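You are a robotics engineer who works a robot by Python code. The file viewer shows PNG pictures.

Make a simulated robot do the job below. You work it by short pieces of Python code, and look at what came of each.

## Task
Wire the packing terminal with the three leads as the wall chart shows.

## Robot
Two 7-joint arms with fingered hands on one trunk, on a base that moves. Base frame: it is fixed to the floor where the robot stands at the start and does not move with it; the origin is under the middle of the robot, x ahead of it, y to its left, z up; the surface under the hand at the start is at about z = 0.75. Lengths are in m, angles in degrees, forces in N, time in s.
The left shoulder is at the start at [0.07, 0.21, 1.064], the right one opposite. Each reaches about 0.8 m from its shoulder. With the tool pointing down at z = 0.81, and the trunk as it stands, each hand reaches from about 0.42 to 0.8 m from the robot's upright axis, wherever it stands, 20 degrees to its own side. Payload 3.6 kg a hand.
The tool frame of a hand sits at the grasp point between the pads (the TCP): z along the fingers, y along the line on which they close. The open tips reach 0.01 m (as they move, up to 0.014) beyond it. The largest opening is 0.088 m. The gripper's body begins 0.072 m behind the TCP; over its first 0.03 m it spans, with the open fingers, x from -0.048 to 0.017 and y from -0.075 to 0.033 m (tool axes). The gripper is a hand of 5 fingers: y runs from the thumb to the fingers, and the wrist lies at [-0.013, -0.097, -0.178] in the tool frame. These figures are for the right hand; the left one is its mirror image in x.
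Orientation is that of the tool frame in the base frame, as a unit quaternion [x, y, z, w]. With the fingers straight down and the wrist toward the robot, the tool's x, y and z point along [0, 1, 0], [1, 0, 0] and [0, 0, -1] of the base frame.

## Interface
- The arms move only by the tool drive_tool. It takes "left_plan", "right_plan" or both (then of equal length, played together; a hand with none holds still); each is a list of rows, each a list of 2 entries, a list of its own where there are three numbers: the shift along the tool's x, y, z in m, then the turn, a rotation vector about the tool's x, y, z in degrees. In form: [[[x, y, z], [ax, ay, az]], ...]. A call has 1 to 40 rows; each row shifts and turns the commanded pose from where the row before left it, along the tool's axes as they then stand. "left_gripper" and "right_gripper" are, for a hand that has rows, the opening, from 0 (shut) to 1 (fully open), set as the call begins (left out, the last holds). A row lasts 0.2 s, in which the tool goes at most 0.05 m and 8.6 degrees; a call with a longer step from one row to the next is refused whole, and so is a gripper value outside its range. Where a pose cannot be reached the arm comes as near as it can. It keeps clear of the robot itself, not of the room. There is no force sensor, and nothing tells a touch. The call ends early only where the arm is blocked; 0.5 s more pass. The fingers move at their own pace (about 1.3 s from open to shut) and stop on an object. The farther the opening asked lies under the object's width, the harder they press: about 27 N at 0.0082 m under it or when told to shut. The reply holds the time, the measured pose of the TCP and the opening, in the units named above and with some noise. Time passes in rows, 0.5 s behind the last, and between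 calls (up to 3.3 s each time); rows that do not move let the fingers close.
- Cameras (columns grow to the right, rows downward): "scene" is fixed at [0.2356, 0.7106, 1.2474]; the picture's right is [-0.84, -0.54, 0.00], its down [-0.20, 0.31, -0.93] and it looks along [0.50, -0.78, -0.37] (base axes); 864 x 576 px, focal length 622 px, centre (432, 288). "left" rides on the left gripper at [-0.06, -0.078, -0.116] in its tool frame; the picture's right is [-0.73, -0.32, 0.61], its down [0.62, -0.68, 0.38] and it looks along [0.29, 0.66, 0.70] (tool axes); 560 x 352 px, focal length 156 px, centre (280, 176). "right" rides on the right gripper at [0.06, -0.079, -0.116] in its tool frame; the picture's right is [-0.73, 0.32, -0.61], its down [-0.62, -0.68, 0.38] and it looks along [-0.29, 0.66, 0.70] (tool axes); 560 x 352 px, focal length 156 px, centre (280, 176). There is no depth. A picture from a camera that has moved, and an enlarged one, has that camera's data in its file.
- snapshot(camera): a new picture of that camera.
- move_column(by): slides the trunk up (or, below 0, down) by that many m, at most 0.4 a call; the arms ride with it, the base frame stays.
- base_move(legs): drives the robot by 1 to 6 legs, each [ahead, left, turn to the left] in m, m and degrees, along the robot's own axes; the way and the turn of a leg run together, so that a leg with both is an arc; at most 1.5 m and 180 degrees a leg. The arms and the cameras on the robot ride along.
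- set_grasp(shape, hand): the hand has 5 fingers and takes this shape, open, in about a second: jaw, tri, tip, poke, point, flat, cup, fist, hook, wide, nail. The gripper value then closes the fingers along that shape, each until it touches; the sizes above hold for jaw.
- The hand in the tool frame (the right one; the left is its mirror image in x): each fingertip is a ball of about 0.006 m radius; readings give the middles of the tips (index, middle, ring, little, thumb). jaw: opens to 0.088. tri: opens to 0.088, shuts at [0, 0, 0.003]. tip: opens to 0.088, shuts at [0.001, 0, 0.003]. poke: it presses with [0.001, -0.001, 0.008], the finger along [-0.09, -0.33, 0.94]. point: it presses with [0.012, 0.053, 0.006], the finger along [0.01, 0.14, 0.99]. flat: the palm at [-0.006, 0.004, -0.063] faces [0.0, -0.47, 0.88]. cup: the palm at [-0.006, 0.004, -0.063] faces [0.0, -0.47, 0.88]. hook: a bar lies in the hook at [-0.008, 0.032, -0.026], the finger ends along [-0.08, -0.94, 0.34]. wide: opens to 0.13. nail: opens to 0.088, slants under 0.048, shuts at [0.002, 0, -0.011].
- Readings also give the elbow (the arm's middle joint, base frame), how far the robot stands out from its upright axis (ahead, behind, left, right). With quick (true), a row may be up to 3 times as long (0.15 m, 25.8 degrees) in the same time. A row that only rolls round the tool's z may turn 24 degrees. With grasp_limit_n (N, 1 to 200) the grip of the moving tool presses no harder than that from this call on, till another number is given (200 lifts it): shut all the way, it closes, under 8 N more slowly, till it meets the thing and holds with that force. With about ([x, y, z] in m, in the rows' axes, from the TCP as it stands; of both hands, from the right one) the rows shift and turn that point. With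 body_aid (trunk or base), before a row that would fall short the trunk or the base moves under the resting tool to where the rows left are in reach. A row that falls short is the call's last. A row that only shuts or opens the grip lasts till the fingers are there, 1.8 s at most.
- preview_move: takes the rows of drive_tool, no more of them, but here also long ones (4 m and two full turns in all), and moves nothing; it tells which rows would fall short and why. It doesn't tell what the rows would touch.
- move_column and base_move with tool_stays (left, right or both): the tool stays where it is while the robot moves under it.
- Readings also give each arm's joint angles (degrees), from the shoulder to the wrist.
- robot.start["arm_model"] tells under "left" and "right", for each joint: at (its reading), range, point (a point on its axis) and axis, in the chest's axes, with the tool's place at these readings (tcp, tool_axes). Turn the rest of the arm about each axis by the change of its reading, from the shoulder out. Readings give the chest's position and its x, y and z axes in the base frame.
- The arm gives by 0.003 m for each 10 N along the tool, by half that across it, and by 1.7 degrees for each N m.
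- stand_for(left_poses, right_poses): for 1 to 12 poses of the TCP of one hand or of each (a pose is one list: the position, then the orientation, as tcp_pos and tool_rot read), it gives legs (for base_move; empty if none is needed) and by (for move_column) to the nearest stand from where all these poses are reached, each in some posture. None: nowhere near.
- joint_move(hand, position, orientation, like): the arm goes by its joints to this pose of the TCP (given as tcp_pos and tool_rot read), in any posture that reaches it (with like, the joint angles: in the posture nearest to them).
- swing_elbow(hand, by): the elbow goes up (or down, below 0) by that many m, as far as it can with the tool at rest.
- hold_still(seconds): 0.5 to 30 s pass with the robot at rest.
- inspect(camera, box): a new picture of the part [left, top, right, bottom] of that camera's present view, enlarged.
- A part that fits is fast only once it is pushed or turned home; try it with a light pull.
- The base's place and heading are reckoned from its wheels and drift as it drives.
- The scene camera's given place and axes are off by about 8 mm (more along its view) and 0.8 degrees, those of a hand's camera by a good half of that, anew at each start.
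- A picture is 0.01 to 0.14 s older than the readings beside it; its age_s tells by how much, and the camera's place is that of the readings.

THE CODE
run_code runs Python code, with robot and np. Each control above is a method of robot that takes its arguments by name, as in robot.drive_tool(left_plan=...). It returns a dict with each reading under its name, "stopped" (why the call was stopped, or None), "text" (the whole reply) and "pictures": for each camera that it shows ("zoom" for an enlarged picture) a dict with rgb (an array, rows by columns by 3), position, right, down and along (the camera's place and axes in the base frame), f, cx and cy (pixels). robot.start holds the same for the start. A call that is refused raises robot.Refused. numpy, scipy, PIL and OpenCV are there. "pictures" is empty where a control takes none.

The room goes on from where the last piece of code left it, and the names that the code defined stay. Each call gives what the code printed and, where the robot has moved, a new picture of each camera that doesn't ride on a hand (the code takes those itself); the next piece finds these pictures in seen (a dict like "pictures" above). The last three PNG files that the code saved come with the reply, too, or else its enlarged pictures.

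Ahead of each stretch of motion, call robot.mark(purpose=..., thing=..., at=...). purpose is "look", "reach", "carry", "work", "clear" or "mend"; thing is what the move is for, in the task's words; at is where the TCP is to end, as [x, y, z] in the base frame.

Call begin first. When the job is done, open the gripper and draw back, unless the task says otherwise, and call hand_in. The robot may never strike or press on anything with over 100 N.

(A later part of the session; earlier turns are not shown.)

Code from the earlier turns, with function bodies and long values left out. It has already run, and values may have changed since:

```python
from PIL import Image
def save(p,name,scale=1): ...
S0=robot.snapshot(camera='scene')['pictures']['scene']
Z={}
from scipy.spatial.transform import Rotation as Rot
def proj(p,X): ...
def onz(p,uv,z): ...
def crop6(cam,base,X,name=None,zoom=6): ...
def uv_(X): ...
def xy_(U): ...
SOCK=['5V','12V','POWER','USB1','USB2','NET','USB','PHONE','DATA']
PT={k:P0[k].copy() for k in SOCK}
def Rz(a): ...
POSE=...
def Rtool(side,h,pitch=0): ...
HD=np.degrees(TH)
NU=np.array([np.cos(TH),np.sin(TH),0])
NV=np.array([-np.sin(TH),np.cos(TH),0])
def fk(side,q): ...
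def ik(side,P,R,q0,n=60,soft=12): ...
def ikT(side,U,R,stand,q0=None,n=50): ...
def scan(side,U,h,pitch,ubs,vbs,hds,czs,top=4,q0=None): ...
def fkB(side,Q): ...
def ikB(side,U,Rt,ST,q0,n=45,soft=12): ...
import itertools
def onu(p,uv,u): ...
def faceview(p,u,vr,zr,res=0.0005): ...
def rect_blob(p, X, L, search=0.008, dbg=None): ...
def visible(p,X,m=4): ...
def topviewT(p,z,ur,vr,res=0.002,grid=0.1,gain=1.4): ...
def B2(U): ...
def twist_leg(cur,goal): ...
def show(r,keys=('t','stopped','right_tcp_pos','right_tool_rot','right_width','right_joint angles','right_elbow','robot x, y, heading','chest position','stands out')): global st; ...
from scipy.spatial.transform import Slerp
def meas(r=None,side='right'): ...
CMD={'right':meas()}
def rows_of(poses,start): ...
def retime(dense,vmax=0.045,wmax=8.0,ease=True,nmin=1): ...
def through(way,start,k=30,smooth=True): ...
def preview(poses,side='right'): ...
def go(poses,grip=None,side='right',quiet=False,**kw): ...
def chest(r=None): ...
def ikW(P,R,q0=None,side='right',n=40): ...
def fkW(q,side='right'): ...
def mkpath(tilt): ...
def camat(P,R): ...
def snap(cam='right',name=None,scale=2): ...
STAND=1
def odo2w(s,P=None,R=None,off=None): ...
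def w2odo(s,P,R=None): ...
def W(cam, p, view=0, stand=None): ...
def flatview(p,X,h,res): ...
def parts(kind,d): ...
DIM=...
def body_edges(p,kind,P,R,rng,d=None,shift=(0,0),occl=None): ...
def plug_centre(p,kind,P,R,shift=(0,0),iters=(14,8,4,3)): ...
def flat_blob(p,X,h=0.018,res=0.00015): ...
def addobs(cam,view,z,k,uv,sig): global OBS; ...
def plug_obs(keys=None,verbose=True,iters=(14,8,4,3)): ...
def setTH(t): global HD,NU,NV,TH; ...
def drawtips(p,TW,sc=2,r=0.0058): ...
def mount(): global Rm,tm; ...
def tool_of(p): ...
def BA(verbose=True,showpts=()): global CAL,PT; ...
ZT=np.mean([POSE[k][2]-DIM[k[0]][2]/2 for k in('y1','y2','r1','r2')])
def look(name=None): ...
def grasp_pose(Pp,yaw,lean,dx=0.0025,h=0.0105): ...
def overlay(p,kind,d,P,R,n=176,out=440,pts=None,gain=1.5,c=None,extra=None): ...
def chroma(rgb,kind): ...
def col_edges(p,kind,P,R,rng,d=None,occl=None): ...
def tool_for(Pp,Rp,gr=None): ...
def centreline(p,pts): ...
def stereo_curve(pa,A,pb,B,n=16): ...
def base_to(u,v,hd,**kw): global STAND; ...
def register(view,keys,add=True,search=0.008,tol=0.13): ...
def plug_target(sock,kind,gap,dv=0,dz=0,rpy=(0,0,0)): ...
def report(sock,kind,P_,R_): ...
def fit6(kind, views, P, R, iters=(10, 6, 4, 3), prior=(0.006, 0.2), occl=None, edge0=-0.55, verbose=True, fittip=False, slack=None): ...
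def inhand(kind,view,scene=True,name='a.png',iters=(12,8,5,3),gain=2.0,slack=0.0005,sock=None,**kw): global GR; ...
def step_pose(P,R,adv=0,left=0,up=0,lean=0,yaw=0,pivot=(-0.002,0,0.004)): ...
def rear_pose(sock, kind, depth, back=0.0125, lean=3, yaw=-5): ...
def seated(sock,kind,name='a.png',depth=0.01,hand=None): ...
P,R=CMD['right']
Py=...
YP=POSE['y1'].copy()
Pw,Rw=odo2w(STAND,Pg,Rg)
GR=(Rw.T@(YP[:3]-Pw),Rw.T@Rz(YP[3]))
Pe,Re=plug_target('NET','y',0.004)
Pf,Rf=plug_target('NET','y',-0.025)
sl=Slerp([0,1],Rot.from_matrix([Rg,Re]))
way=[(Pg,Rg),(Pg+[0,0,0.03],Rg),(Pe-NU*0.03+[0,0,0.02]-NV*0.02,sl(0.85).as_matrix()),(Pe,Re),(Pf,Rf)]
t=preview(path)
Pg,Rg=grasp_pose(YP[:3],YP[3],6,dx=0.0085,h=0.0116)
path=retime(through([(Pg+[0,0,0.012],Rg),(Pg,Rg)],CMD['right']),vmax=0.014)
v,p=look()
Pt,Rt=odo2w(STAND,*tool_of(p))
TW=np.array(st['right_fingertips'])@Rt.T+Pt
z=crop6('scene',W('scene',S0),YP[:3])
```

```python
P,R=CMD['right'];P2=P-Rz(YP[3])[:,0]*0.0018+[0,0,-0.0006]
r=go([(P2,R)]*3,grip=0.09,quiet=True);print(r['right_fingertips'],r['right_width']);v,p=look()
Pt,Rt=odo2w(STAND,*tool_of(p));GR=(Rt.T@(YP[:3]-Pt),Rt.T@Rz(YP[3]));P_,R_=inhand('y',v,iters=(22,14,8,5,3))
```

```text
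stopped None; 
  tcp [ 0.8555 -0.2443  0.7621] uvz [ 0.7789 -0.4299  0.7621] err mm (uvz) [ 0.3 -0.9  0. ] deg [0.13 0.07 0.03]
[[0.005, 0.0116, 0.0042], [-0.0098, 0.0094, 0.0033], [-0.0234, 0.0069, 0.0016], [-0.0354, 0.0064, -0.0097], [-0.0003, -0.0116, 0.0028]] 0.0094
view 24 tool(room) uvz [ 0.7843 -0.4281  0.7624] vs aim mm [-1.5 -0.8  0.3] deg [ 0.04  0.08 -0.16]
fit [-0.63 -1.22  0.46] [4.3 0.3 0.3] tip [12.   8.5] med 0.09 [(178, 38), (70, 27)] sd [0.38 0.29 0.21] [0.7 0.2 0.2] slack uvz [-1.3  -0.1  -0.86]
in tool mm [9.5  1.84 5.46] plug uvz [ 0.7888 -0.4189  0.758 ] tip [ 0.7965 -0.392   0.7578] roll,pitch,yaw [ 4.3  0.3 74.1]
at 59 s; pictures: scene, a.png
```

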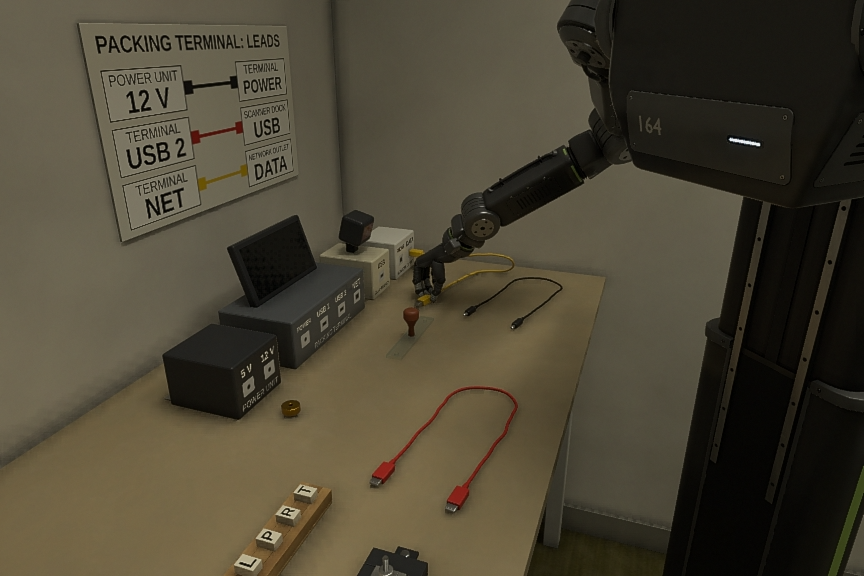

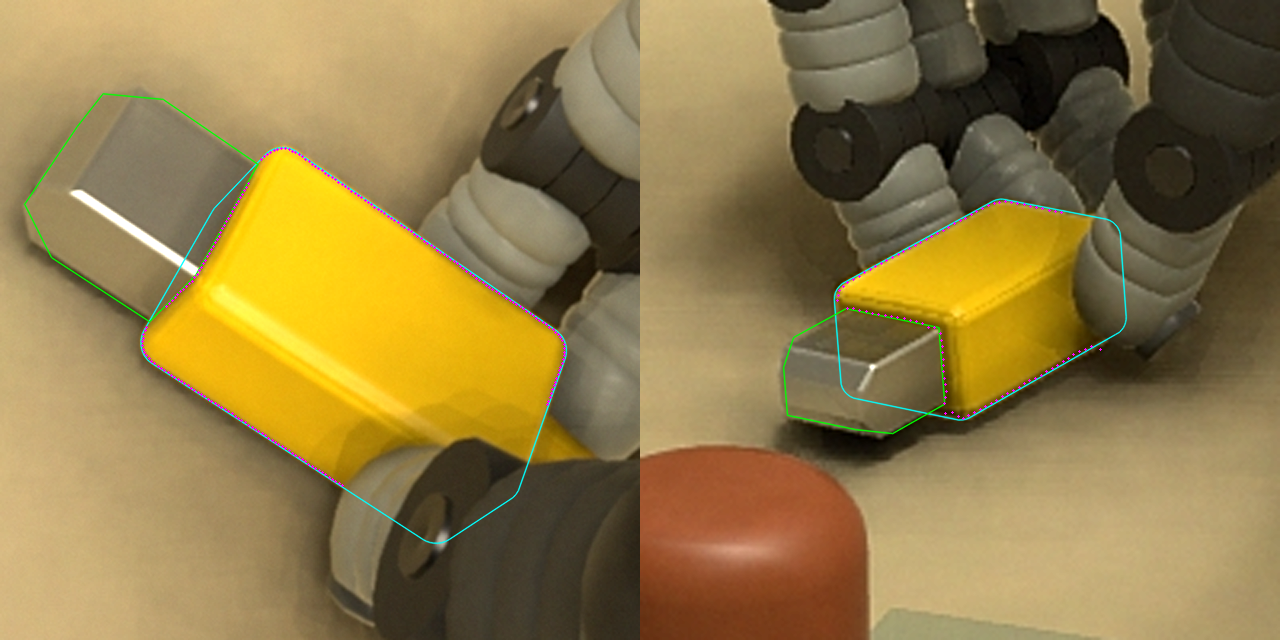

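```python
robot.mark(purpose='carry',thing='yellow lead, second plug to NET',at=[0.905,-0.12,0.795])
P,R=CMD['right'];Pe,Re=plug_target('NET','y',0.012)
sl=Slerp([0,1],Rot.from_matrix([R,Re]))
way=[(P+[0,0,0.028],R),(Pe-NU*0.022+[0,0,0.02]-NV*0.03,sl(0.75).as_matrix()),(Pe,Re)]
path=retime(through(way,CMD['right']),vmax=0.03,wmax=7.5);t=preview(path)
if 'every row' in t:
    go(path);print(st['right_fingertips']);v,p=look('R');P_,R_=inhand('y',v,iters=(22,14,8,5,3),sock='NET')
```

```text
13 rows: every row is in reach
right fingertips at the last pose, as now bent (base frame): [[0.894, -0.137, 0.792], [0.879, -0.137, 0.791], [0.866, -0.137, 0.791], [0.852, -0.14, 0.8], [0.885, -0.115, 0.791]]
t 63.1; stopped None; right_width 0.0027; right_joint angles [7.9, -0.4, 55.2, 89.8, -46.8, -80.7, 83.0]; right_elbow [0.5383, -0.0391, 0.9701]; 
  tcp [ 0.8875 -0.1279  0.7928] uvz [ 0.8362 -0.3237  0.7928] err mm (uvz) [ 3.  -1.7 -2.5] deg [-0.1   0.14  0.11]
[[0.0048, 0.01, 0.005], [-0.0096, 0.0063, 0.0034], [-0.0234, 0.0014, 0.0008], [-0.0361, 0.0025, -0.0104], [-0.0002, -0.0152, 0.0042]]
view 25 tool(room) uvz [ 0.8429 -0.3205  0.7938] vs aim mm [ 3.3 -0.7 -1.5] deg [-0.12  0.17  0.14]
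fit [-0.16  3.61 -2.4 ] [-1.8  1.3 -0.9] tip [12.   8.5] med 0.1 [(183, 35), (85, 0)] sd [0.21 0.42 0.21] [0.7 0.2 0.2] slack uvz [ 0.15  0.47 -0.75]
in tool mm [ 9.11 -1.95  7.53] plug uvz [ 0.8528 -0.319   0.7872] tip [ 0.8808 -0.3194  0.7865] roll,pitch,yaw [-2.   1.4 -0.8]
tip - socket (u,v,z) mm [-8.93  2.52 -4.63]
at 65 s; pictures: scene, R.png, a.png
```

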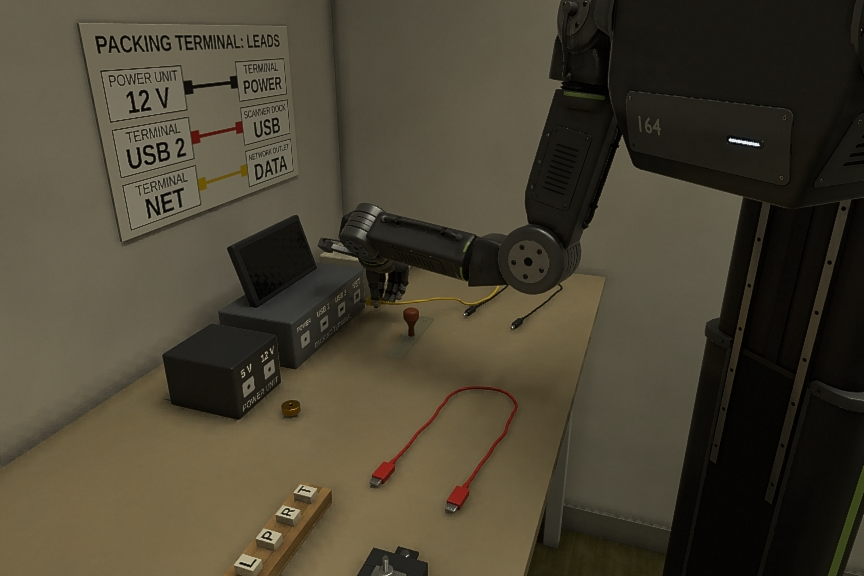

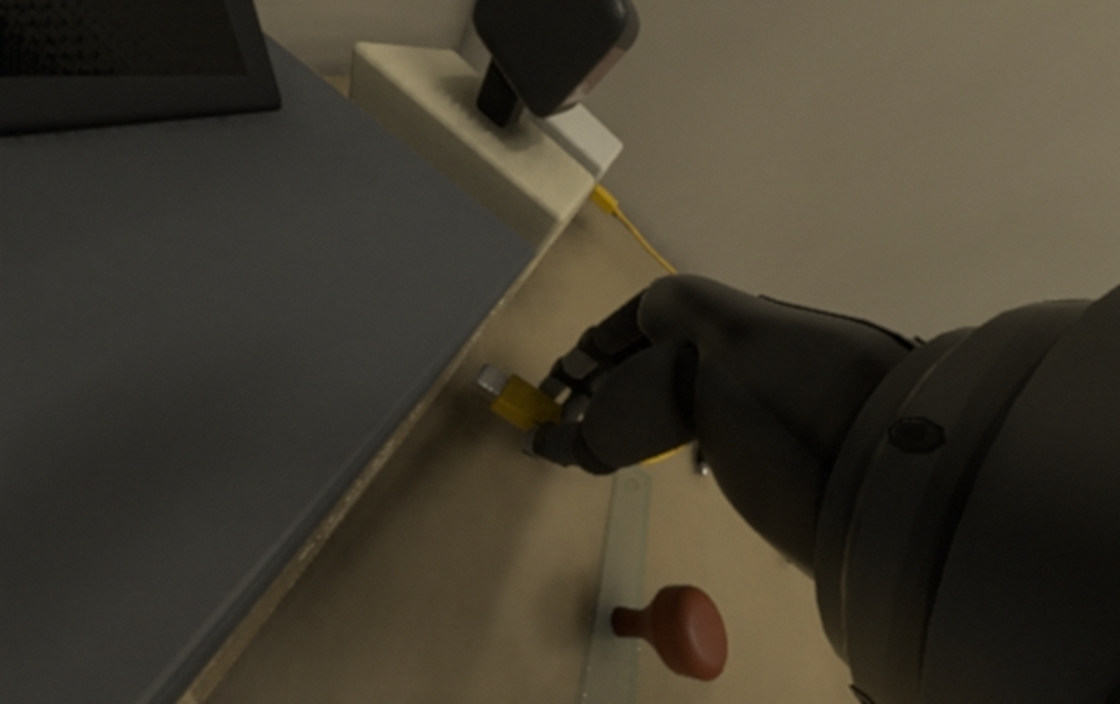

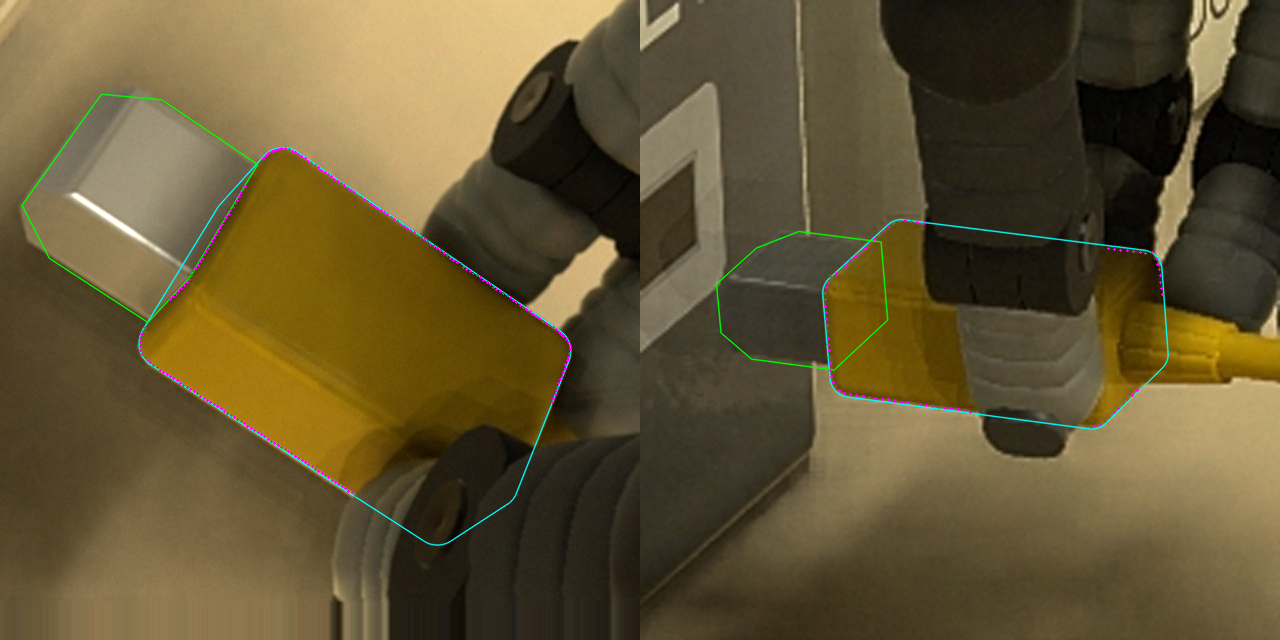

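```python
Pe,Re=plug_target('NET','y',0.0015);path=[(Pe-NU*0.004,Re),(Pe,Re)]
t=preview(path+[(Pe+NU*x,Re) for x in (0.01,0.02,0.028)]);print(uv_(Pe-CMD['right'][0])*1000,uv_(Re[:,2]))
if 'every row' in t:
    go(path);v,p=look();P_,R_=inhand('y',v,sock='NET')
```

```text
5 rows: every row is in reach
right fingertips at the last pose, as now bent (base frame): [[0.93, -0.13, 0.794], [0.915, -0.13, 0.794], [0.901, -0.129, 0.794], [0.887, -0.132, 0.803], [0.919, -0.106, 0.793]]
[ 7.2548 -3.3133  3.6224] [ 0.1353 -0.0466 -0.9897]
t 69.3; stopped None; right_width 0.0028; right_joint angles [10.0, -0.9, 58.6, 90.5, -46.0, -78.2, 79.9]; right_elbow [0.5432, -0.0309, 0.9704]; 
  tcp [ 0.8958 -0.1277  0.7977] uvz [ 0.8443 -0.3253  0.7977] err mm (uvz) [0.7 0.7 0.2] deg [ 0.01 -0.12 -0.17]
view 26 tool(room) uvz [ 0.8501 -0.3236  0.7981] vs aim mm [-0.1  0.1  0.6] deg [-0.06 -0.07 -0.18]
fit [1.35 0.7  0.12] [0.8 0.2 0.5] tip [12.   8.5] med 0.13 [(181, 35), (85, 0)] sd [0.22 0.42 0.21] [0.6 0.2 0.2] slack uvz [-1.19  0.09 -1.36]
in tool mm [10.47 -2.63  7.56] plug uvz [ 0.8614 -0.3212  0.7919] tip [ 0.8894 -0.321   0.7918] roll,pitch,yaw [0.7 0.2 0.3]
tip - socket (u,v,z) mm [-0.26  0.91  0.7 ]
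at 70 s; pictures: scene, a.png
```

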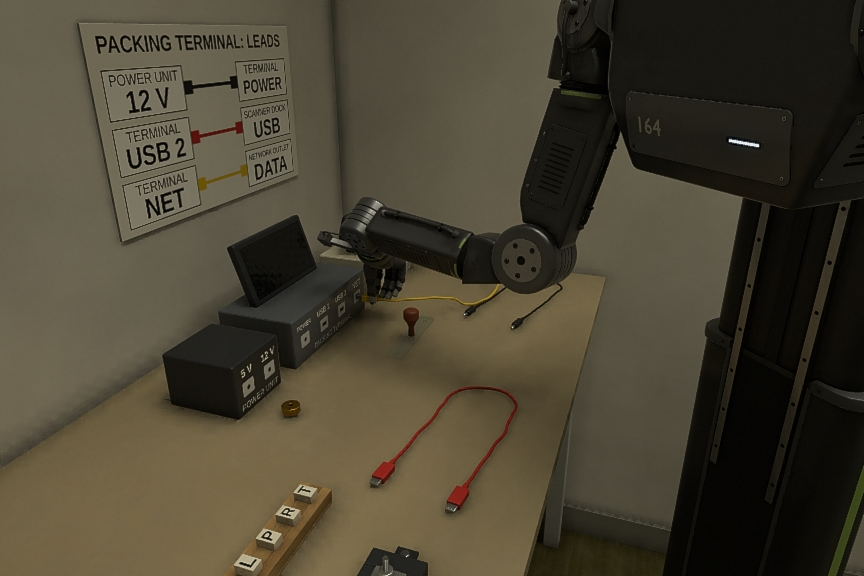

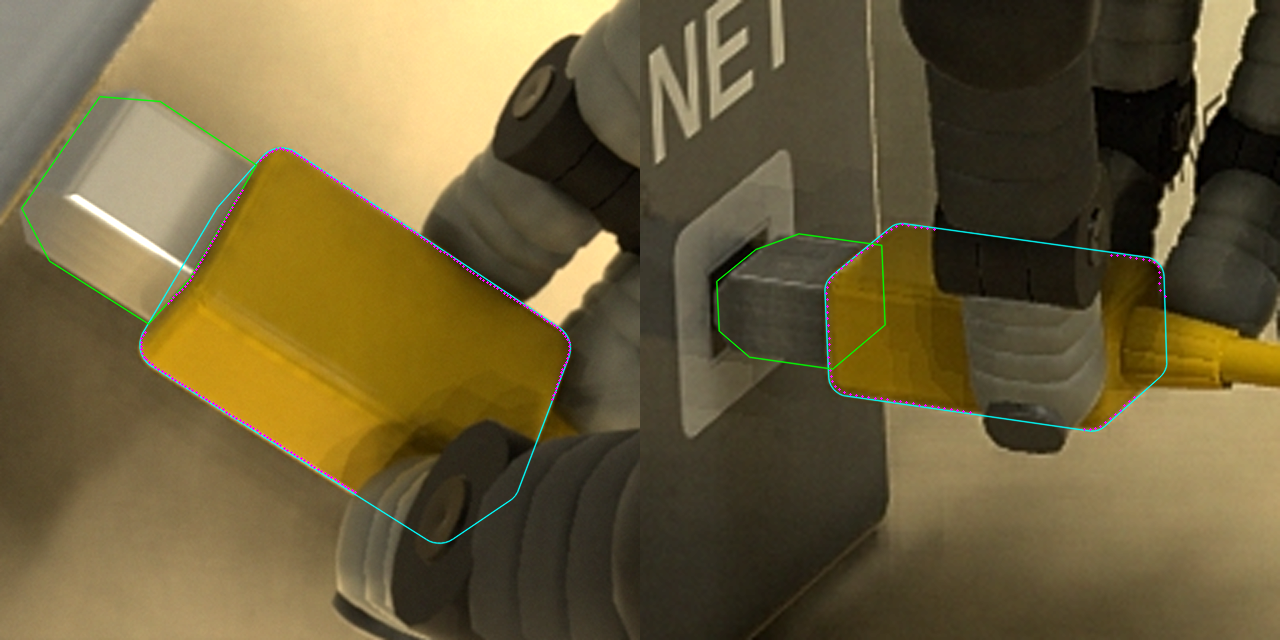

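```python
robot.mark(purpose='work',thing='yellow lead, push plug into NET',at=[0.915,-0.12,0.797])
P,R=CMD['right'];d=-NV*0.0006-np.array([0,0,0.0007])
go([(P+d+NU*x,R) for x in (0.0015,0.0045,0.008)],quiet=True);print(st['right_fingertips']);v,p=look();P_,R_=inhand('y',v,sock='NET')
```

```text
stopped None; 
  tcp [ 0.9029 -0.1274  0.7975] uvz [ 0.8513 -0.3266  0.7975] err mm (uvz) [-0.2 -0.1  0.1] deg [0.03 0.19 0.  ]
[[0.0048, 0.01, 0.005], [-0.0096, 0.0063, 0.0034], [-0.0234, 0.0014, 0.0008], [-0.0361, 0.0025, -0.0104], [-0.0002, -0.0152, 0.0042]]
view 27 tool(room) uvz [ 0.8582 -0.3245  0.7979] vs aim mm [ 0.1 -0.4  0.5] deg [-0.12  0.12  0.01]
fit [-1.23 -0.63 -0.67] [-0.5  0.6 -0.2] tip [12.   8.5] med 0.11 [(178, 33), (86, 0)] sd [0.22 0.42 0.2 ] [0.6 0.2 0.2] slack uvz [-0.44  0.35 -1.12]
in tool mm [ 9.15 -2.05  8.09] plug uvz [ 0.8683 -0.3227  0.791 ] tip [ 0.8963 -0.3226  0.7906] roll,pitch,yaw [0.  0.9 0.1]
tip - socket (u,v,z) mm [ 6.62 -0.71 -0.59]
at 72 s; pictures: scene, a.png
```

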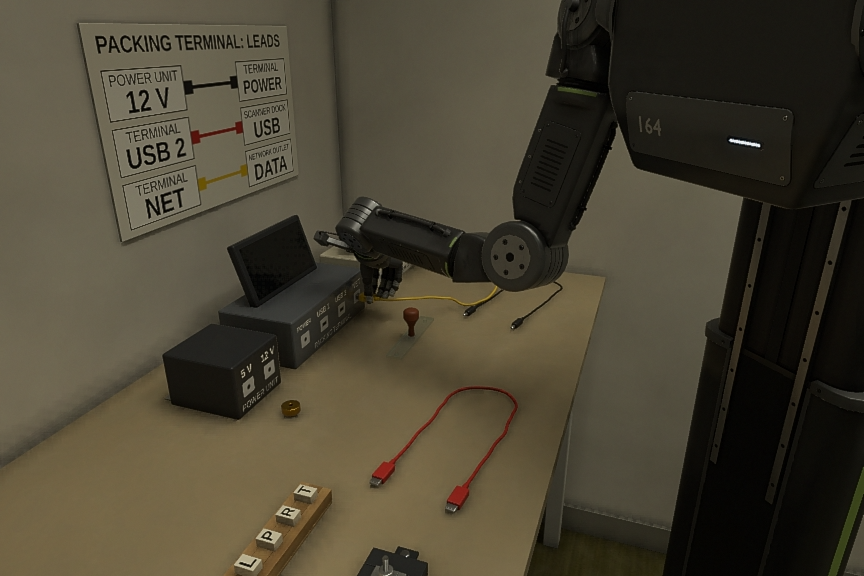

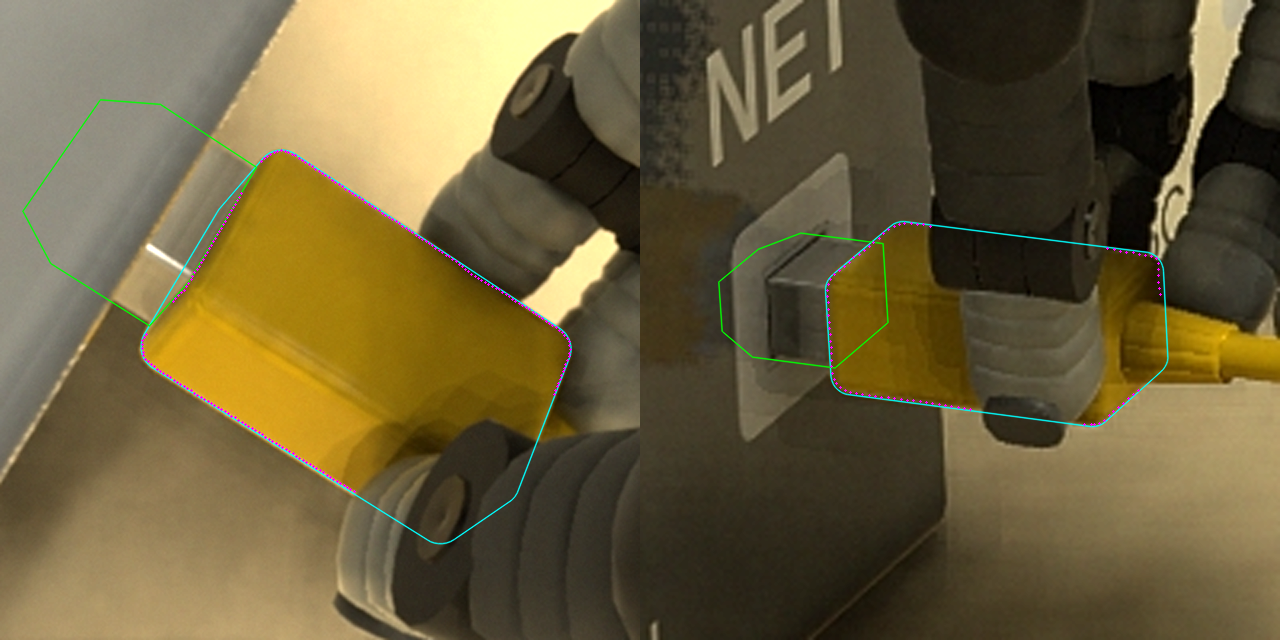

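```python
P,R=CMD['right'];d=NV*0.0003+np.array([0,0,0.0002])
go([(P+d+NU*x,R) for x in (0.005,0.010,0.015)],quiet=True);print(st['right_fingertips']);v,p=look();dep=seated('NET','y',depth=0.012)
Pt,Rt=odo2w(STAND,*tool_of(p));print('centre ahead of TCP mm',(PT['NET']@NU+dep-0.028-Pt@NU)*1000)
```

```text
stopped None; 
  tcp [ 0.911  -0.1257  0.7982] uvz [ 0.8596 -0.3268  0.7982] err mm (uvz) [-7.1 -0.2  0.1] deg [-0.05  0.19 -0.14]
[[0.0048, 0.01, 0.005], [-0.0096, 0.0064, 0.0028], [-0.0236, 0.0029, 0.001], [-0.0361, 0.0025, -0.0104], [-0.0007, -0.0161, 0.0042]]
view 28 tool(room) uvz [ 0.8657 -0.324   0.7969] vs aim mm [-7.5  0.1 -1.2] deg [ 0.02  0.14 -0.33]
NET depth mm 13.36 gap -0.36 pitch,yaw [-0.1 -0. ] dz -0.16 med 0.13 84
centre ahead of TCP mm 9.403764887322863
at 73 s; pictures: scene, a.png
```

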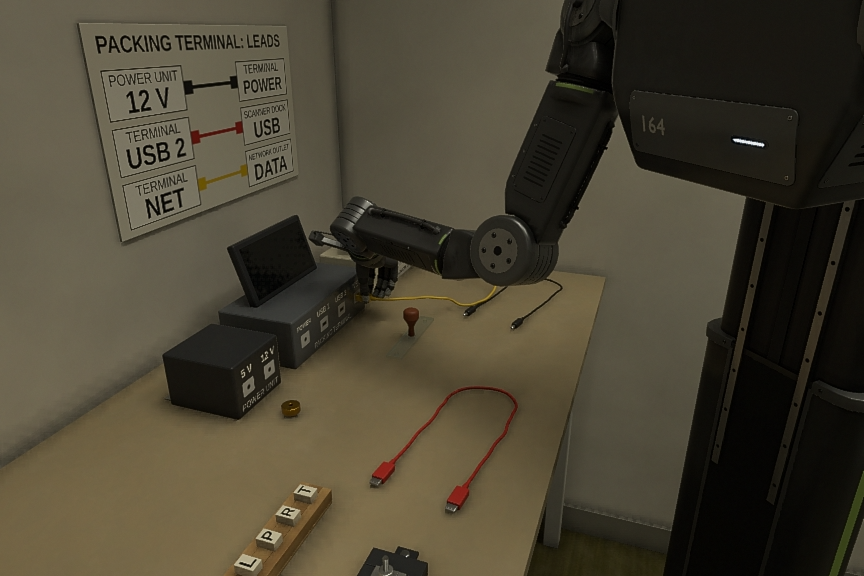

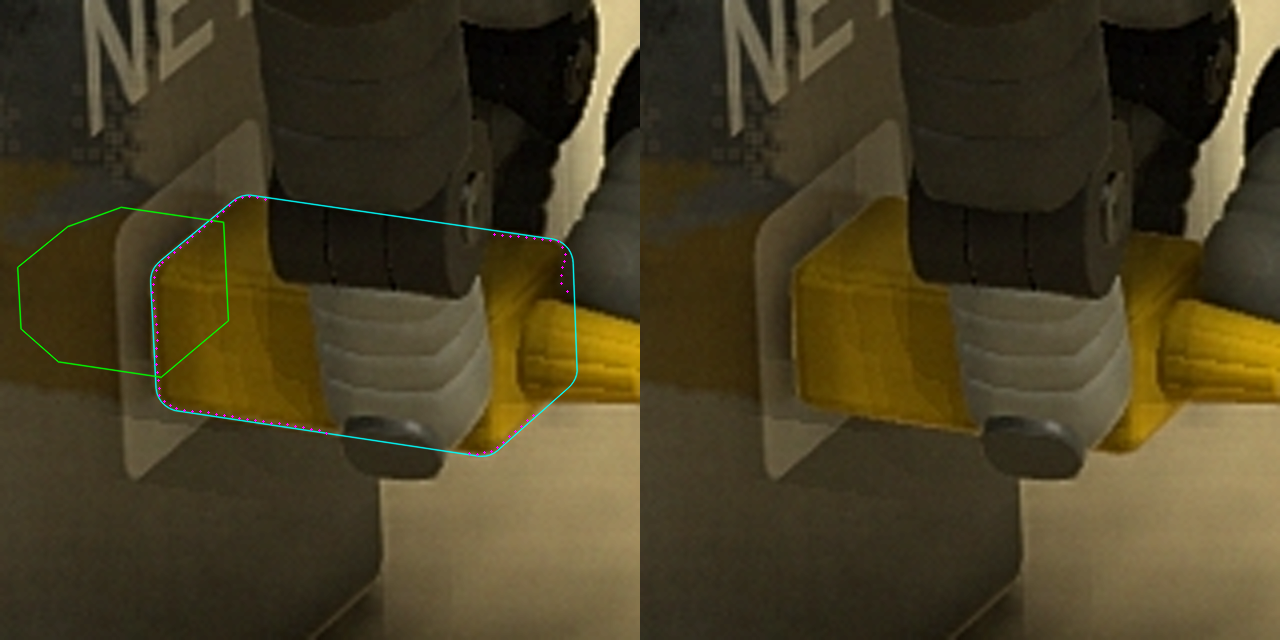

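```python
P,R=CMD['right'];go([(P-NU*x,R) for x in (0.005,0.0098)],quiet=True);v,p=look('R');dep=seated('NET','y',depth=0.013)
z=robot.inspect(camera='scene',box=[370,215,586,359])['pictures']['zoom'];save(z,'c.png')
```

```text
stopped None; 
  tcp [ 0.9089 -0.1261  0.7971] uvz [ 0.8575 -0.3267  0.7971] err mm (uvz) [ 8.1 -0.3  0.2] deg [ 0.23 -0.38  0.33]
view 29 tool(room) uvz [ 0.8645 -0.3242  0.7978] vs aim mm [ 8.6 -0.2  0.9] deg [-0.04 -0.42  0.38]
NET depth mm 13.43 gap -0.43 pitch,yaw [-0.1 -0.1] dz -0.18 med 0.14 85
at 74 s; pictures: scene, R.png, a.png, c.png
```

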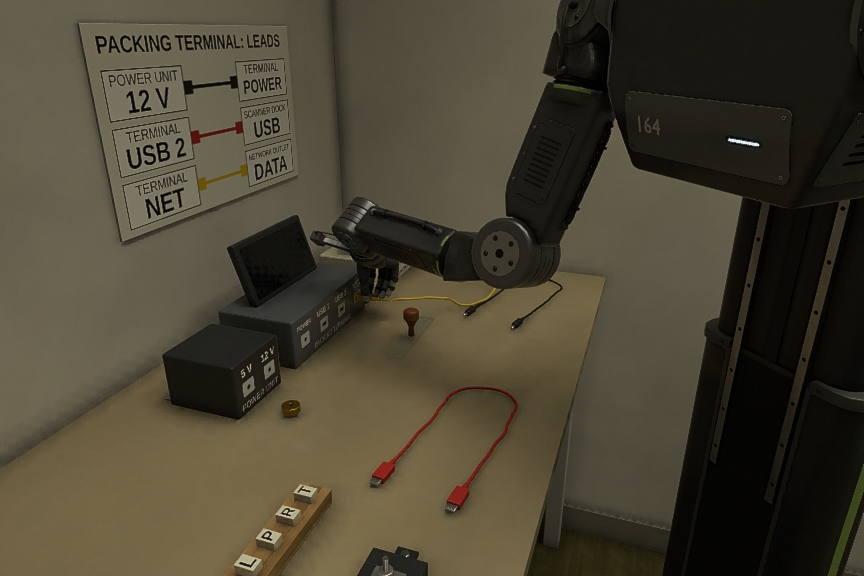

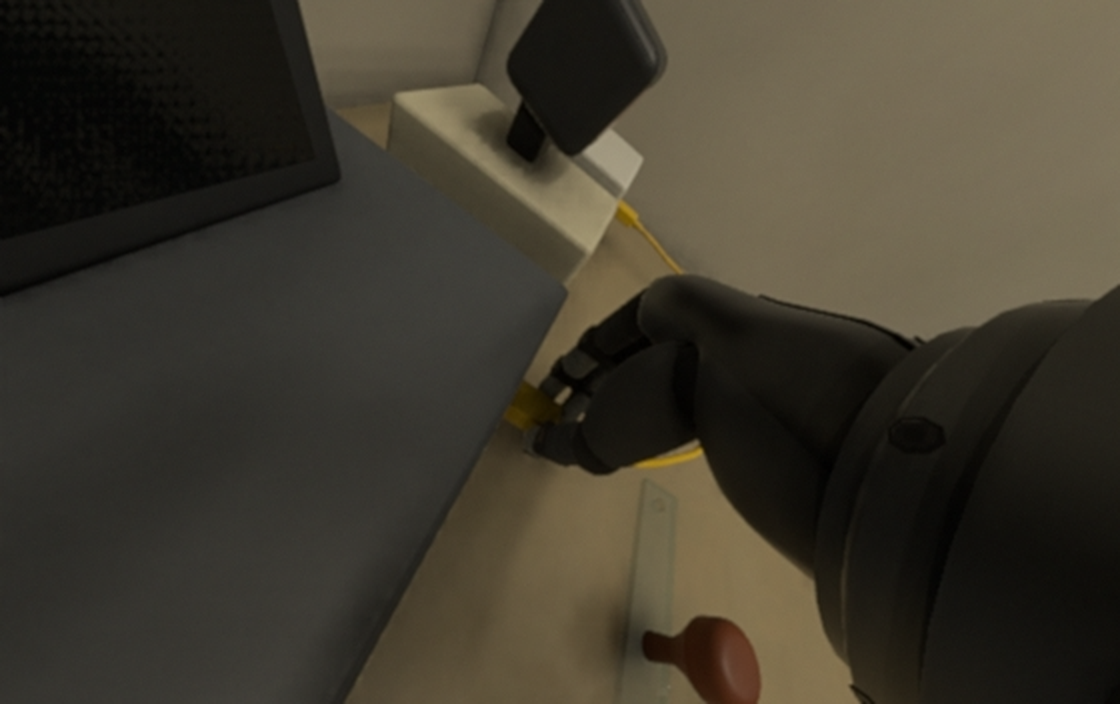

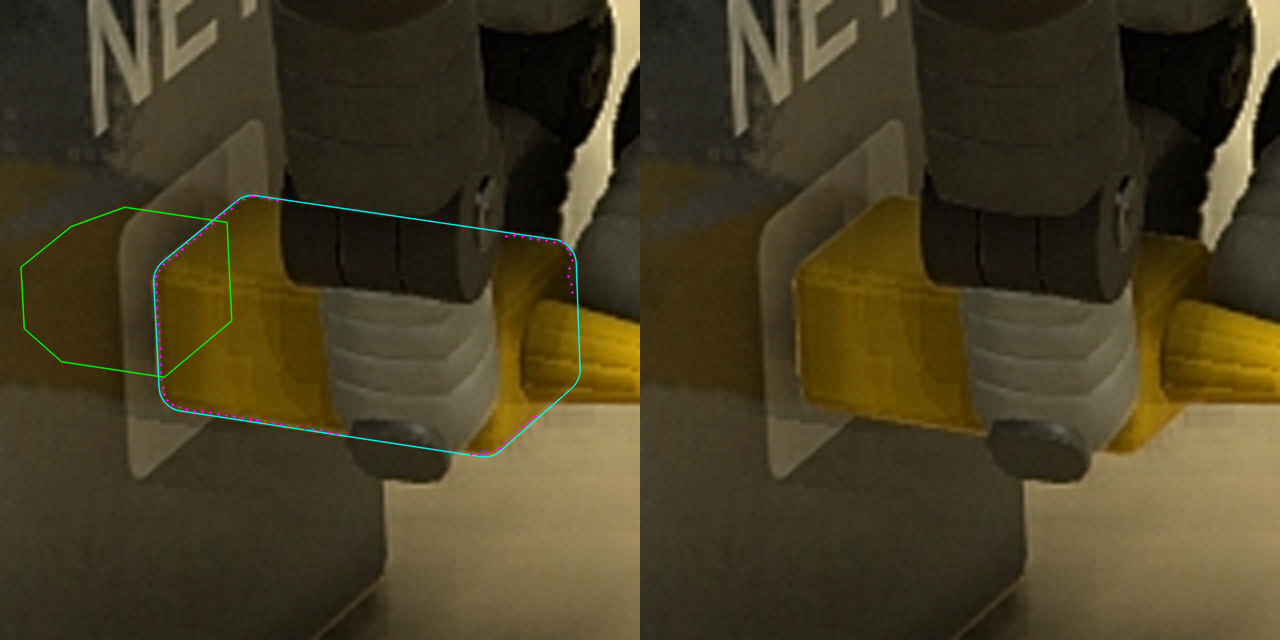

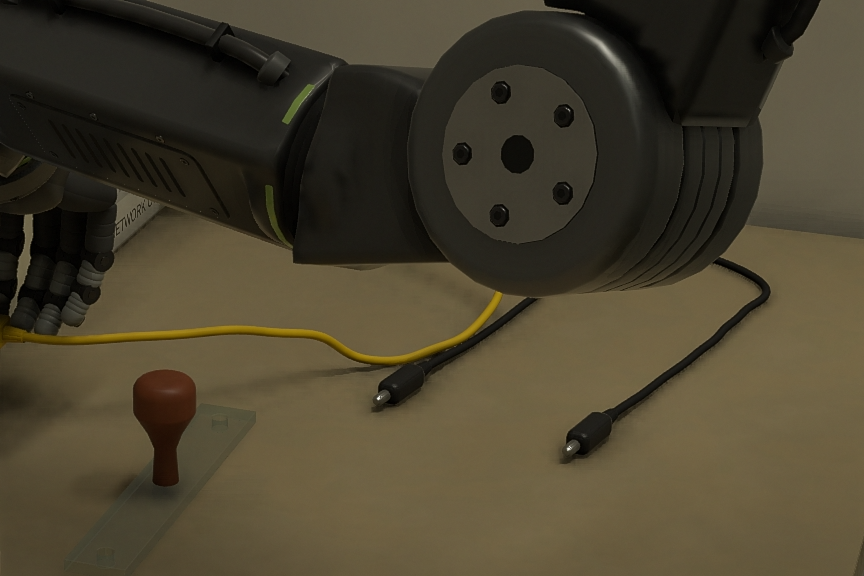

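```python
SEEDS=[[70,45,-110,45,80,-62,80],[30,0,70,85,-55,-60,70],[-20,30,10,80,20,-30,60],[20,60,-50,70,30,-40,100]]
def margins(U,R,ST):
    out=[ikB('right',U,R,ST,q0,n=35) for q0 in SEEDS];sc=np.array([o[0] for o in out]);return sc.max(0),sc.argmax(0)
TGT={'b1':([0.689,-0.405,0.761],Rtool('right',77,5)),'b2':([0.591,-0.384,0.761],Rtool('right',77,5)),'bhi':([0.68,-0.25,1.03],Rtool('right',60,5)),'POWER':([0.868,-0.13,0.797],Rtool('right',0,6)),'12V':([0.868,-0.028,0.797],Rtool('right',0,6)),'r1':([0.655,0.08,0.761],Rtool('right',83.5,4)),'r2':([0.555,0.09,0.761],Rtool('right',83.5,4)),'USB2':([0.868,-0.258,0.797],Rtool('right',0,4)),'USB':([0.868,-0.436,0.797],Rtool('right',0,4))}
VB=[-0.05,0,0.05,0.1,0.15,0.2,0.25,0.3]
for ub,hd,cz in ((0.26,10,1.27),(0.26,20,1.27),(0.26,30,1.27),(0.26,20,1.34)):
    ST=[(ub,vb,hd,cz) for vb in VB];print('ub',ub,'hd',hd,'cz',cz,' v:',VB)
    for k,(U,R) in TGT.items():
        sc,b=margins(U,R,ST);print('  %6s'%k,' '.join('%3d/%d'%(s,i) if s>=0 else '  .  ' for s,i in zip(sc,b)))
Image.new('RGB',(8,8)).save('x.png')
```

```text
ub 0.26 hd 10 cz 1.27  v: [-0.05, 0, 0.05, 0.1, 0.15, 0.2, 0.25, 0.3]
      b1  44/3  50/3  54/3  49/3  60/2  42/0   .     .  
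      b2  32/0  35/3  31/1  33/1  35/1  34/1  46/2   .  
     bhi   .     .     .     3/1  10/1  17/3  26/0  29/0
   POWER   3/2   5/0   7/0   9/0  11/2  13/2  18/1  25/1
     12V   .     .     3/2   5/0   7/0   9/0  11/2  13/2
      r1  12/1  14/1  17/1  20/1  23/1  26/1  29/1  32/2
      r2  10/3  15/2  18/1  22/1  26/1  24/1  22/1  21/3
    USB2   8/0   9/0  12/2  16/1  23/1  26/1  11/0   .  
     USB  19/1  25/1  27/1   .     .     .     .     .  
ub 0.26 hd 20 cz 1.27  v: [-0.05, 0, 0.05, 0.1, 0.15, 0.2, 0.25, 0.3]
      b1  36/3  35/1  35/1  36/1  35/1  39/2   .     .  
      b2  24/3  24/1  26/1  27/1  29/1  31/1  29/1   .  
     bhi   .     .     .     1/1   8/3  14/0  14/0  16/3
   POWER   5/0   6/0   7/0   8/0  12/2  16/2  21/1  27/1
     12V   .     2/0   5/0   6/0   7/0   8/0  12/2  16/2
      r1  12/1  14/1  17/1  20/1  24/1  28/1  28/1  29/1
      r2  11/3  15/1  18/1  22/1  24/1  21/2  16/2  18/3
    USB2   8/0  10/2  15/2  19/1  26/1  27/1  30/0   .  
     USB  23/1  27/1  28/1  24/3   .     .     .     .  
ub 0.26 hd 30 cz 1.27  v: [-0.05, 0, 0.05, 0.1, 0.15, 0.2, 0.25, 0.3]
      b1  29/1  31/1  32/1  33/1  34/1  28/1   .     .  
      b2  17/1  19/1  23/1  25/1  26/1  27/1  21/1   .  
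     bhi   .     .     .     0/1   8/1   6/2   7/2   9/3
   POWER   4/3   5/3   6/2  10/2  15/2  20/1  27/1  28/1
     12V   3/0   4/0   4/3   5/3   6/0  10/2  15/2  20/1
      r1  12/1  14/1  17/1  21/1  26/1  25/1  25/1  24/3
      r2  11/1  14/1  17/1  21/1  20/2  14/3  12/3  13/3
    USB2   8/2  13/2  19/2  24/1  27/1  29/0  35/0  18/3
     USB  27/1  28/1  32/0  33/0   .     .     .     .  
ub 0.26 hd 20 cz 1.34  v: [-0.05, 0, 0.05, 0.1, 0.15, 0.2, 0.25, 0.3]
      b1  45/3  41/1  41/1  45/1  31/1   .     .     .  
      b2  30/3  26/1  27/1  29/1  33/1  34/1   .     .  
     bhi   .     .     1/0   6/3  13/3  21/3  25/3  26/3
   POWER   .    10/1  12/2  14/1  18/1  24/1  30/1  27/0
     12V   .     .     .    10/1  12/2  14/1  18/1  23/1
      r1  18/2  22/2  25/2  29/2  33/2  37/2  37/2  35/3
      r2  15/3  19/2  23/2  28/2  31/2  26/2  22/3  26/3
    USB2  14/1  17/1  22/1  28/1  29/1   .     .     .  
     USB  29/1  18/0   .     .     .     .     .     .
at 74 s; pictures: x.png
```

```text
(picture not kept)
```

```python
ST=list(itertools.product((0.24,0.27,0.30),(0.09,0.12,0.15,0.18),(25,32,39,46),(1.28,1.32,1.36)))
TGT['bhi']=([0.68,-0.28,0.97],Rtool('right',65,5));TGT['USB']=([0.876,-0.436,0.797],Rtool('right',0,4))
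M={k:margins(U,R,ST)[0] for k,(U,R) in TGT.items()}
m=np.min([M[k] for k in M if k!='r2'],0)
for i in np.argsort(-m)[:10]: print(ST[i],{k:int(M[k][i]) for k in M})
Image.new('RGB',(8,8)).save('x.png')
```

```text
(0.27, 0.09, 46, 1.28) {'b1': 27, 'b2': 20, 'bhi': 12, 'POWER': 17, '12V': 8, 'r1': 23, 'r2': 18, 'USB2': 28, 'USB': 30}
(0.3, 0.09, 46, 1.32) {'b1': 26, 'b2': 21, 'bhi': 10, 'POWER': 15, '12V': 6, 'r1': 26, 'r2': 20, 'USB2': 29, 'USB': 26}
(0.27, 0.09, 25, 1.28) {'b1': 35, 'b2': 25, 'bhi': 8, 'POWER': 8, '12V': 6, 'r1': 21, 'r2': 22, 'USB2': 19, 'USB': 31}
(0.3, 0.12, 46, 1.28) {'b1': 25, 'b2': 21, 'bhi': 13, 'POWER': 17, '12V': 5, 'r1': 19, 'r2': 14, 'USB2': 28, 'USB': 31}
(0.3, 0.09, 39, 1.32) {'b1': 28, 'b2': 21, 'bhi': 14, 'POWER': 12, '12V': 5, 'r1': 27, 'r2': 23, 'USB2': 26, 'USB': 31}
(0.3, 0.15, 39, 1.28) {'b1': 28, 'b2': 22, 'bhi': 13, 'POWER': 15, '12V': 5, 'r1': 20, 'r2': 16, 'USB2': 28, 'USB': 9}
(0.27, 0.12, 32, 1.28) {'b1': 32, 'b2': 25, 'bhi': 14, 'POWER': 12, '12V': 5, 'r1': 25, 'r2': 22, 'USB2': 28, 'USB': 9}
(0.27, 0.09, 39, 1.28) {'b1': 29, 'b2': 23, 'bhi': 11, 'POWER': 12, '12V': 4, 'r1': 22, 'r2': 21, 'USB2': 28, 'USB': 34}
(0.3, 0.09, 32, 1.32) {'b1': 30, 'b2': 22, 'bhi': 11, 'POWER': 11, '12V': 4, 'r1': 27, 'r2': 24, 'USB2': 22, 'USB': 32}
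(0.3, 0.09, 25, 1.32) {'b1': 33, 'b2': 23, 'bhi': 10, 'POWER': 10, '12V': 4, 'r1': 27, 'r2': 25, 'USB2': 18, 'USB': 29}
at 74 s; pictures: x.png
```

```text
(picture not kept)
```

```python
robot.mark(purpose='clear',thing='yellow lead',at=[0.86,-0.16,0.89])
P,R=CMD['right'];P=P-NU*0.001;CMD['right']=(P,R)
Pe,Re=w2odo(STAND,xy_([0.82,-0.36,0.885]),Rtool('right',HD+35,6))
sl=Slerp([0,1],Rot.from_matrix([R,Re]))
path=[(P,R)]+retime(through([(P+[0,0,0.03]-NU*0.006,sl(0.1).as_matrix()),(Pe,Re)],CMD['right']),vmax=0.035);t=preview(path)
if 'every row' in t:
    go(path,grip=0.32)
    robot.mark(purpose='reach',thing='black lead, first plug',at=[0.66,-0.235,0.762])
    base_to(0.26,0.20,24);v,p=look('R');register(v,SOCK,search=0.015,tol=0.35)
    z=robot.inspect(camera='scene',box=[370,215,586,359])['pictures']['zoom'];save(z,'c.png')
```

```text
8 rows: every row is in reach
right fingertips at the last pose, as now bent (base frame): [[0.885, -0.173, 0.88], [0.872, -0.181, 0.88], [0.86, -0.189, 0.881], [0.85, -0.199, 0.89], [0.862, -0.159, 0.88]]
t 76.8; stopped None; right_width 0.0274; right_joint angles [-1.8, -0.7, 66.2, 116.4, -14.0, -81.2, 33.7]; right_elbow [0.5085, -0.0892, 0.963]; 
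  tcp [ 0.8735 -0.1703  0.8841] uvz [ 0.8131 -0.3619  0.8841] err mm (uvz) [-0.2  0.2 -0.9] deg [0.06 0.39 0.05]
leg [  0.154   0.238 -20.648]
t 78.9; stopped None; right_tcp_pos [0.7201, -0.1058, 0.8821]; right_tool_rot [0.972, 0.231, 0.049, -0.016]; right_width 0.0274; right_joint angles [-1.8, -0.8, 66.3, 116.5, -14.1, -81.3, 33.7]; right_elbow [0.4063, 0.0991, 0.9654]; robot x, y, heading [0.2146, 0.2426, 36.5]; chest position [0.2127, 0.2457, 1.2711]; stands out [0.604, 0.267, 0.471, 0.636]; 
stand 4 [0.2664 0.1865] 23.948269144803756
view 30 tool(room) uvz [ 0.6817 -0.2632  0.8847] vs aim mm [-137.6   97.7   -0.3] deg [  0.36   0.36 -20.97]
USB1 [-5.9 -4.4] 1.03 | USB2 [-7.2 -4.6] 1.03 | NET None | USB [-11.3  -5.2] 1.03 | PHONE [-14.3  -5.7] 1.03 | DATA None |
at 79 s; pictures: scene, R.png, c.png
```

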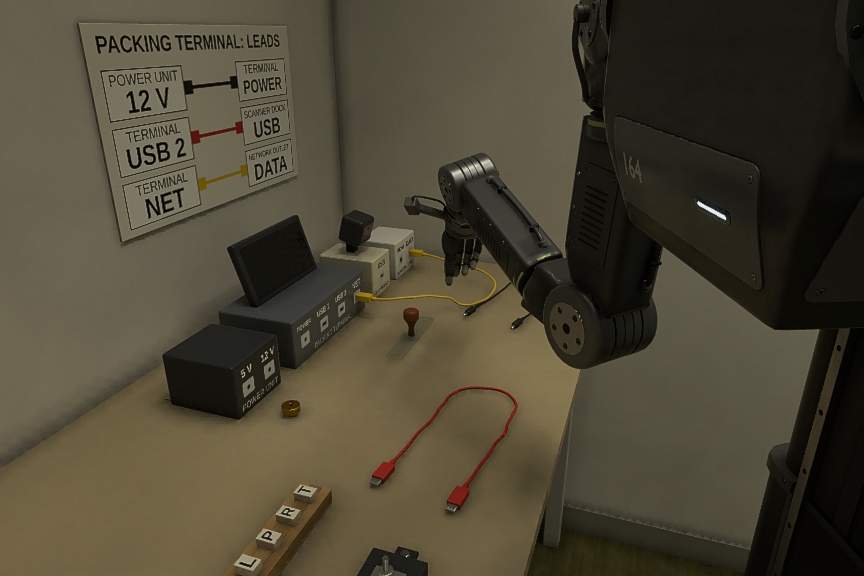

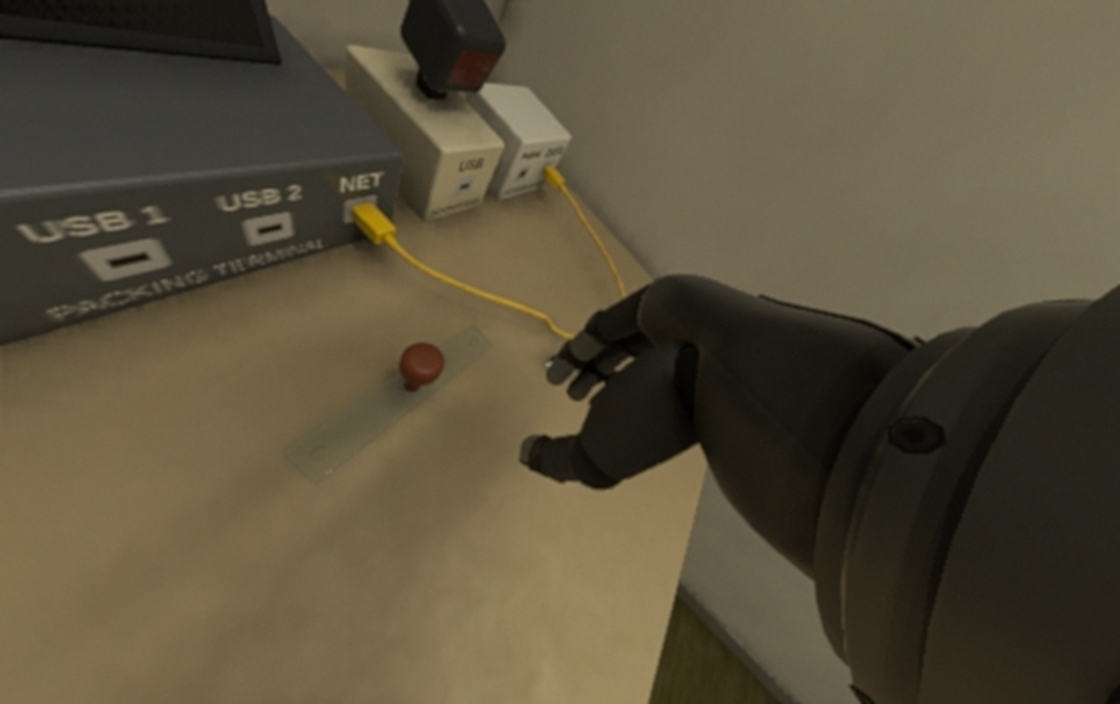

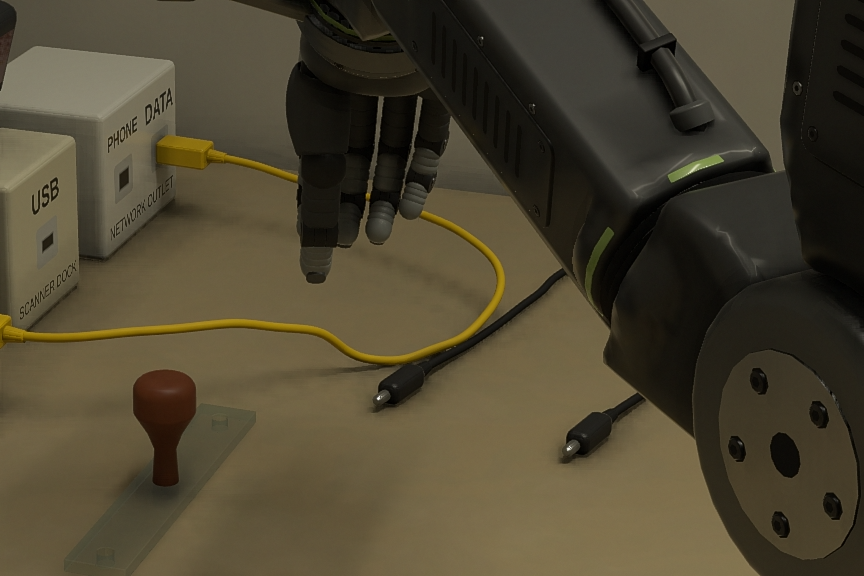

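```python
BA(verbose=False);register(30,['USB1','USB2','USB','PHONE']);s=BA(showpts=['12V'])
B2P=np.array([0.6618,-0.2345,ZT+0.006,90.3])
Pg,Rg=grasp_pose(B2P[:3],B2P[3],5,dx=0.008,h=0.0112)
P,R=CMD['right'];sl=Slerp([0,1],Rot.from_matrix([R,Rg]))
path=retime(through([(P*0.35+Pg*0.65+[0,0,0.03],sl(0.7).as_matrix()),(Pg+[0,0,0.025],Rg)],CMD['right']),vmax=0.035);t=preview(path)
if 'every row' in t:
    go(path,grip=0.3);v,p=look('R')
    zr=crop6('right',W('right',p,v),B2P[:3]);zs=crop6('scene',W('scene',S0),B2P[:3]);Z['rb2']=zr;Z['sb2']=zs
    Image.fromarray(np.hstack([overlay(p_,'b',DIM['b'],B2P[:3],Rz(B2P[3]),n=n,out=640,gain=2.2) for p_,n in ((W('right',zr,v),300),(W('scene',zs),160))])).save('a.png')
```

```text
USB1 [-0.  0.] 1.0 | USB2 [-0.  0.] 0.99 | USB [0.1 0. ] 0.97 | PHONE [-0.  -0.1] 0.97 | 
scene [ -3.6  -2.5 -12.1] [-0.63  0.05  0.08] sd [1.8 0.9 1.3] [0.04 0.08 0.07]
left [ 0.4 -1.9 -4.1] [-0.34  0.2   0.05] sd [1.1 1.  0.8] [0.1  0.09 0.07]
right [2.4 2.  3.6] [ 0.19 -0.35  0.2 ] sd [0.4 0.4 0.4] [0.06 0.06 0.05]
TH 12.963484594695002 rms 0.1589520001999614 [] tips [-0.3 -0.1 -1.  -0.4 -0.1 -0.8]
stands {0: [0.0, 0.0, 0.0], 1: [2.53, 4.42, 0.08], 2: [2.79, 4.65, 0.07], 3: [5.11, -0.61, 0.4], 4: [4.81, 3.39, 0.54]}
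views {('right', 11): [0.02, 0.09, 0.03, -0.0, 0.0, -0.0], ('right', 22): [0.01, -0.04, 0.08, 0.0, 0.01, -0.01], ('right', 30): [0.06, -0.05, -0.09, 0.01, 0.01, 0.01]}
12V [0.8734 0.1721 0.7911] [ 0.8897 -0.0282  0.7911] sd [0.9 1.  0.5]
10 rows: every row is in reach
right fingertips at the last pose, as now bent (base frame): [[0.675, -0.244, 0.784], [0.675, -0.259, 0.783], [0.676, -0.272, 0.785], [0.677, -0.285, 0.795], [0.634, -0.249, 0.784]]
t 81.3; stopped None; right_width 0.0261; right_joint angles [-35.0, 21.4, 71.2, 68.8, 72.6, -55.7, -50.7]; right_elbow [0.3546, -0.0831, 1.0388]; 
  tcp [ 0.6582 -0.2498  0.7891] uvz [ 0.5854 -0.3911  0.7891] err mm (uvz) [ 5.3 -0.7  2. ] deg [-0.06 -0.4   0.15]
view 31 tool(room) uvz [ 0.5951 -0.3842  0.7885] vs aim mm [4.1 0.9 1.5] deg [-0.23 -0.22  0.09]
at 81 s; pictures: scene, R.png, a.png
```

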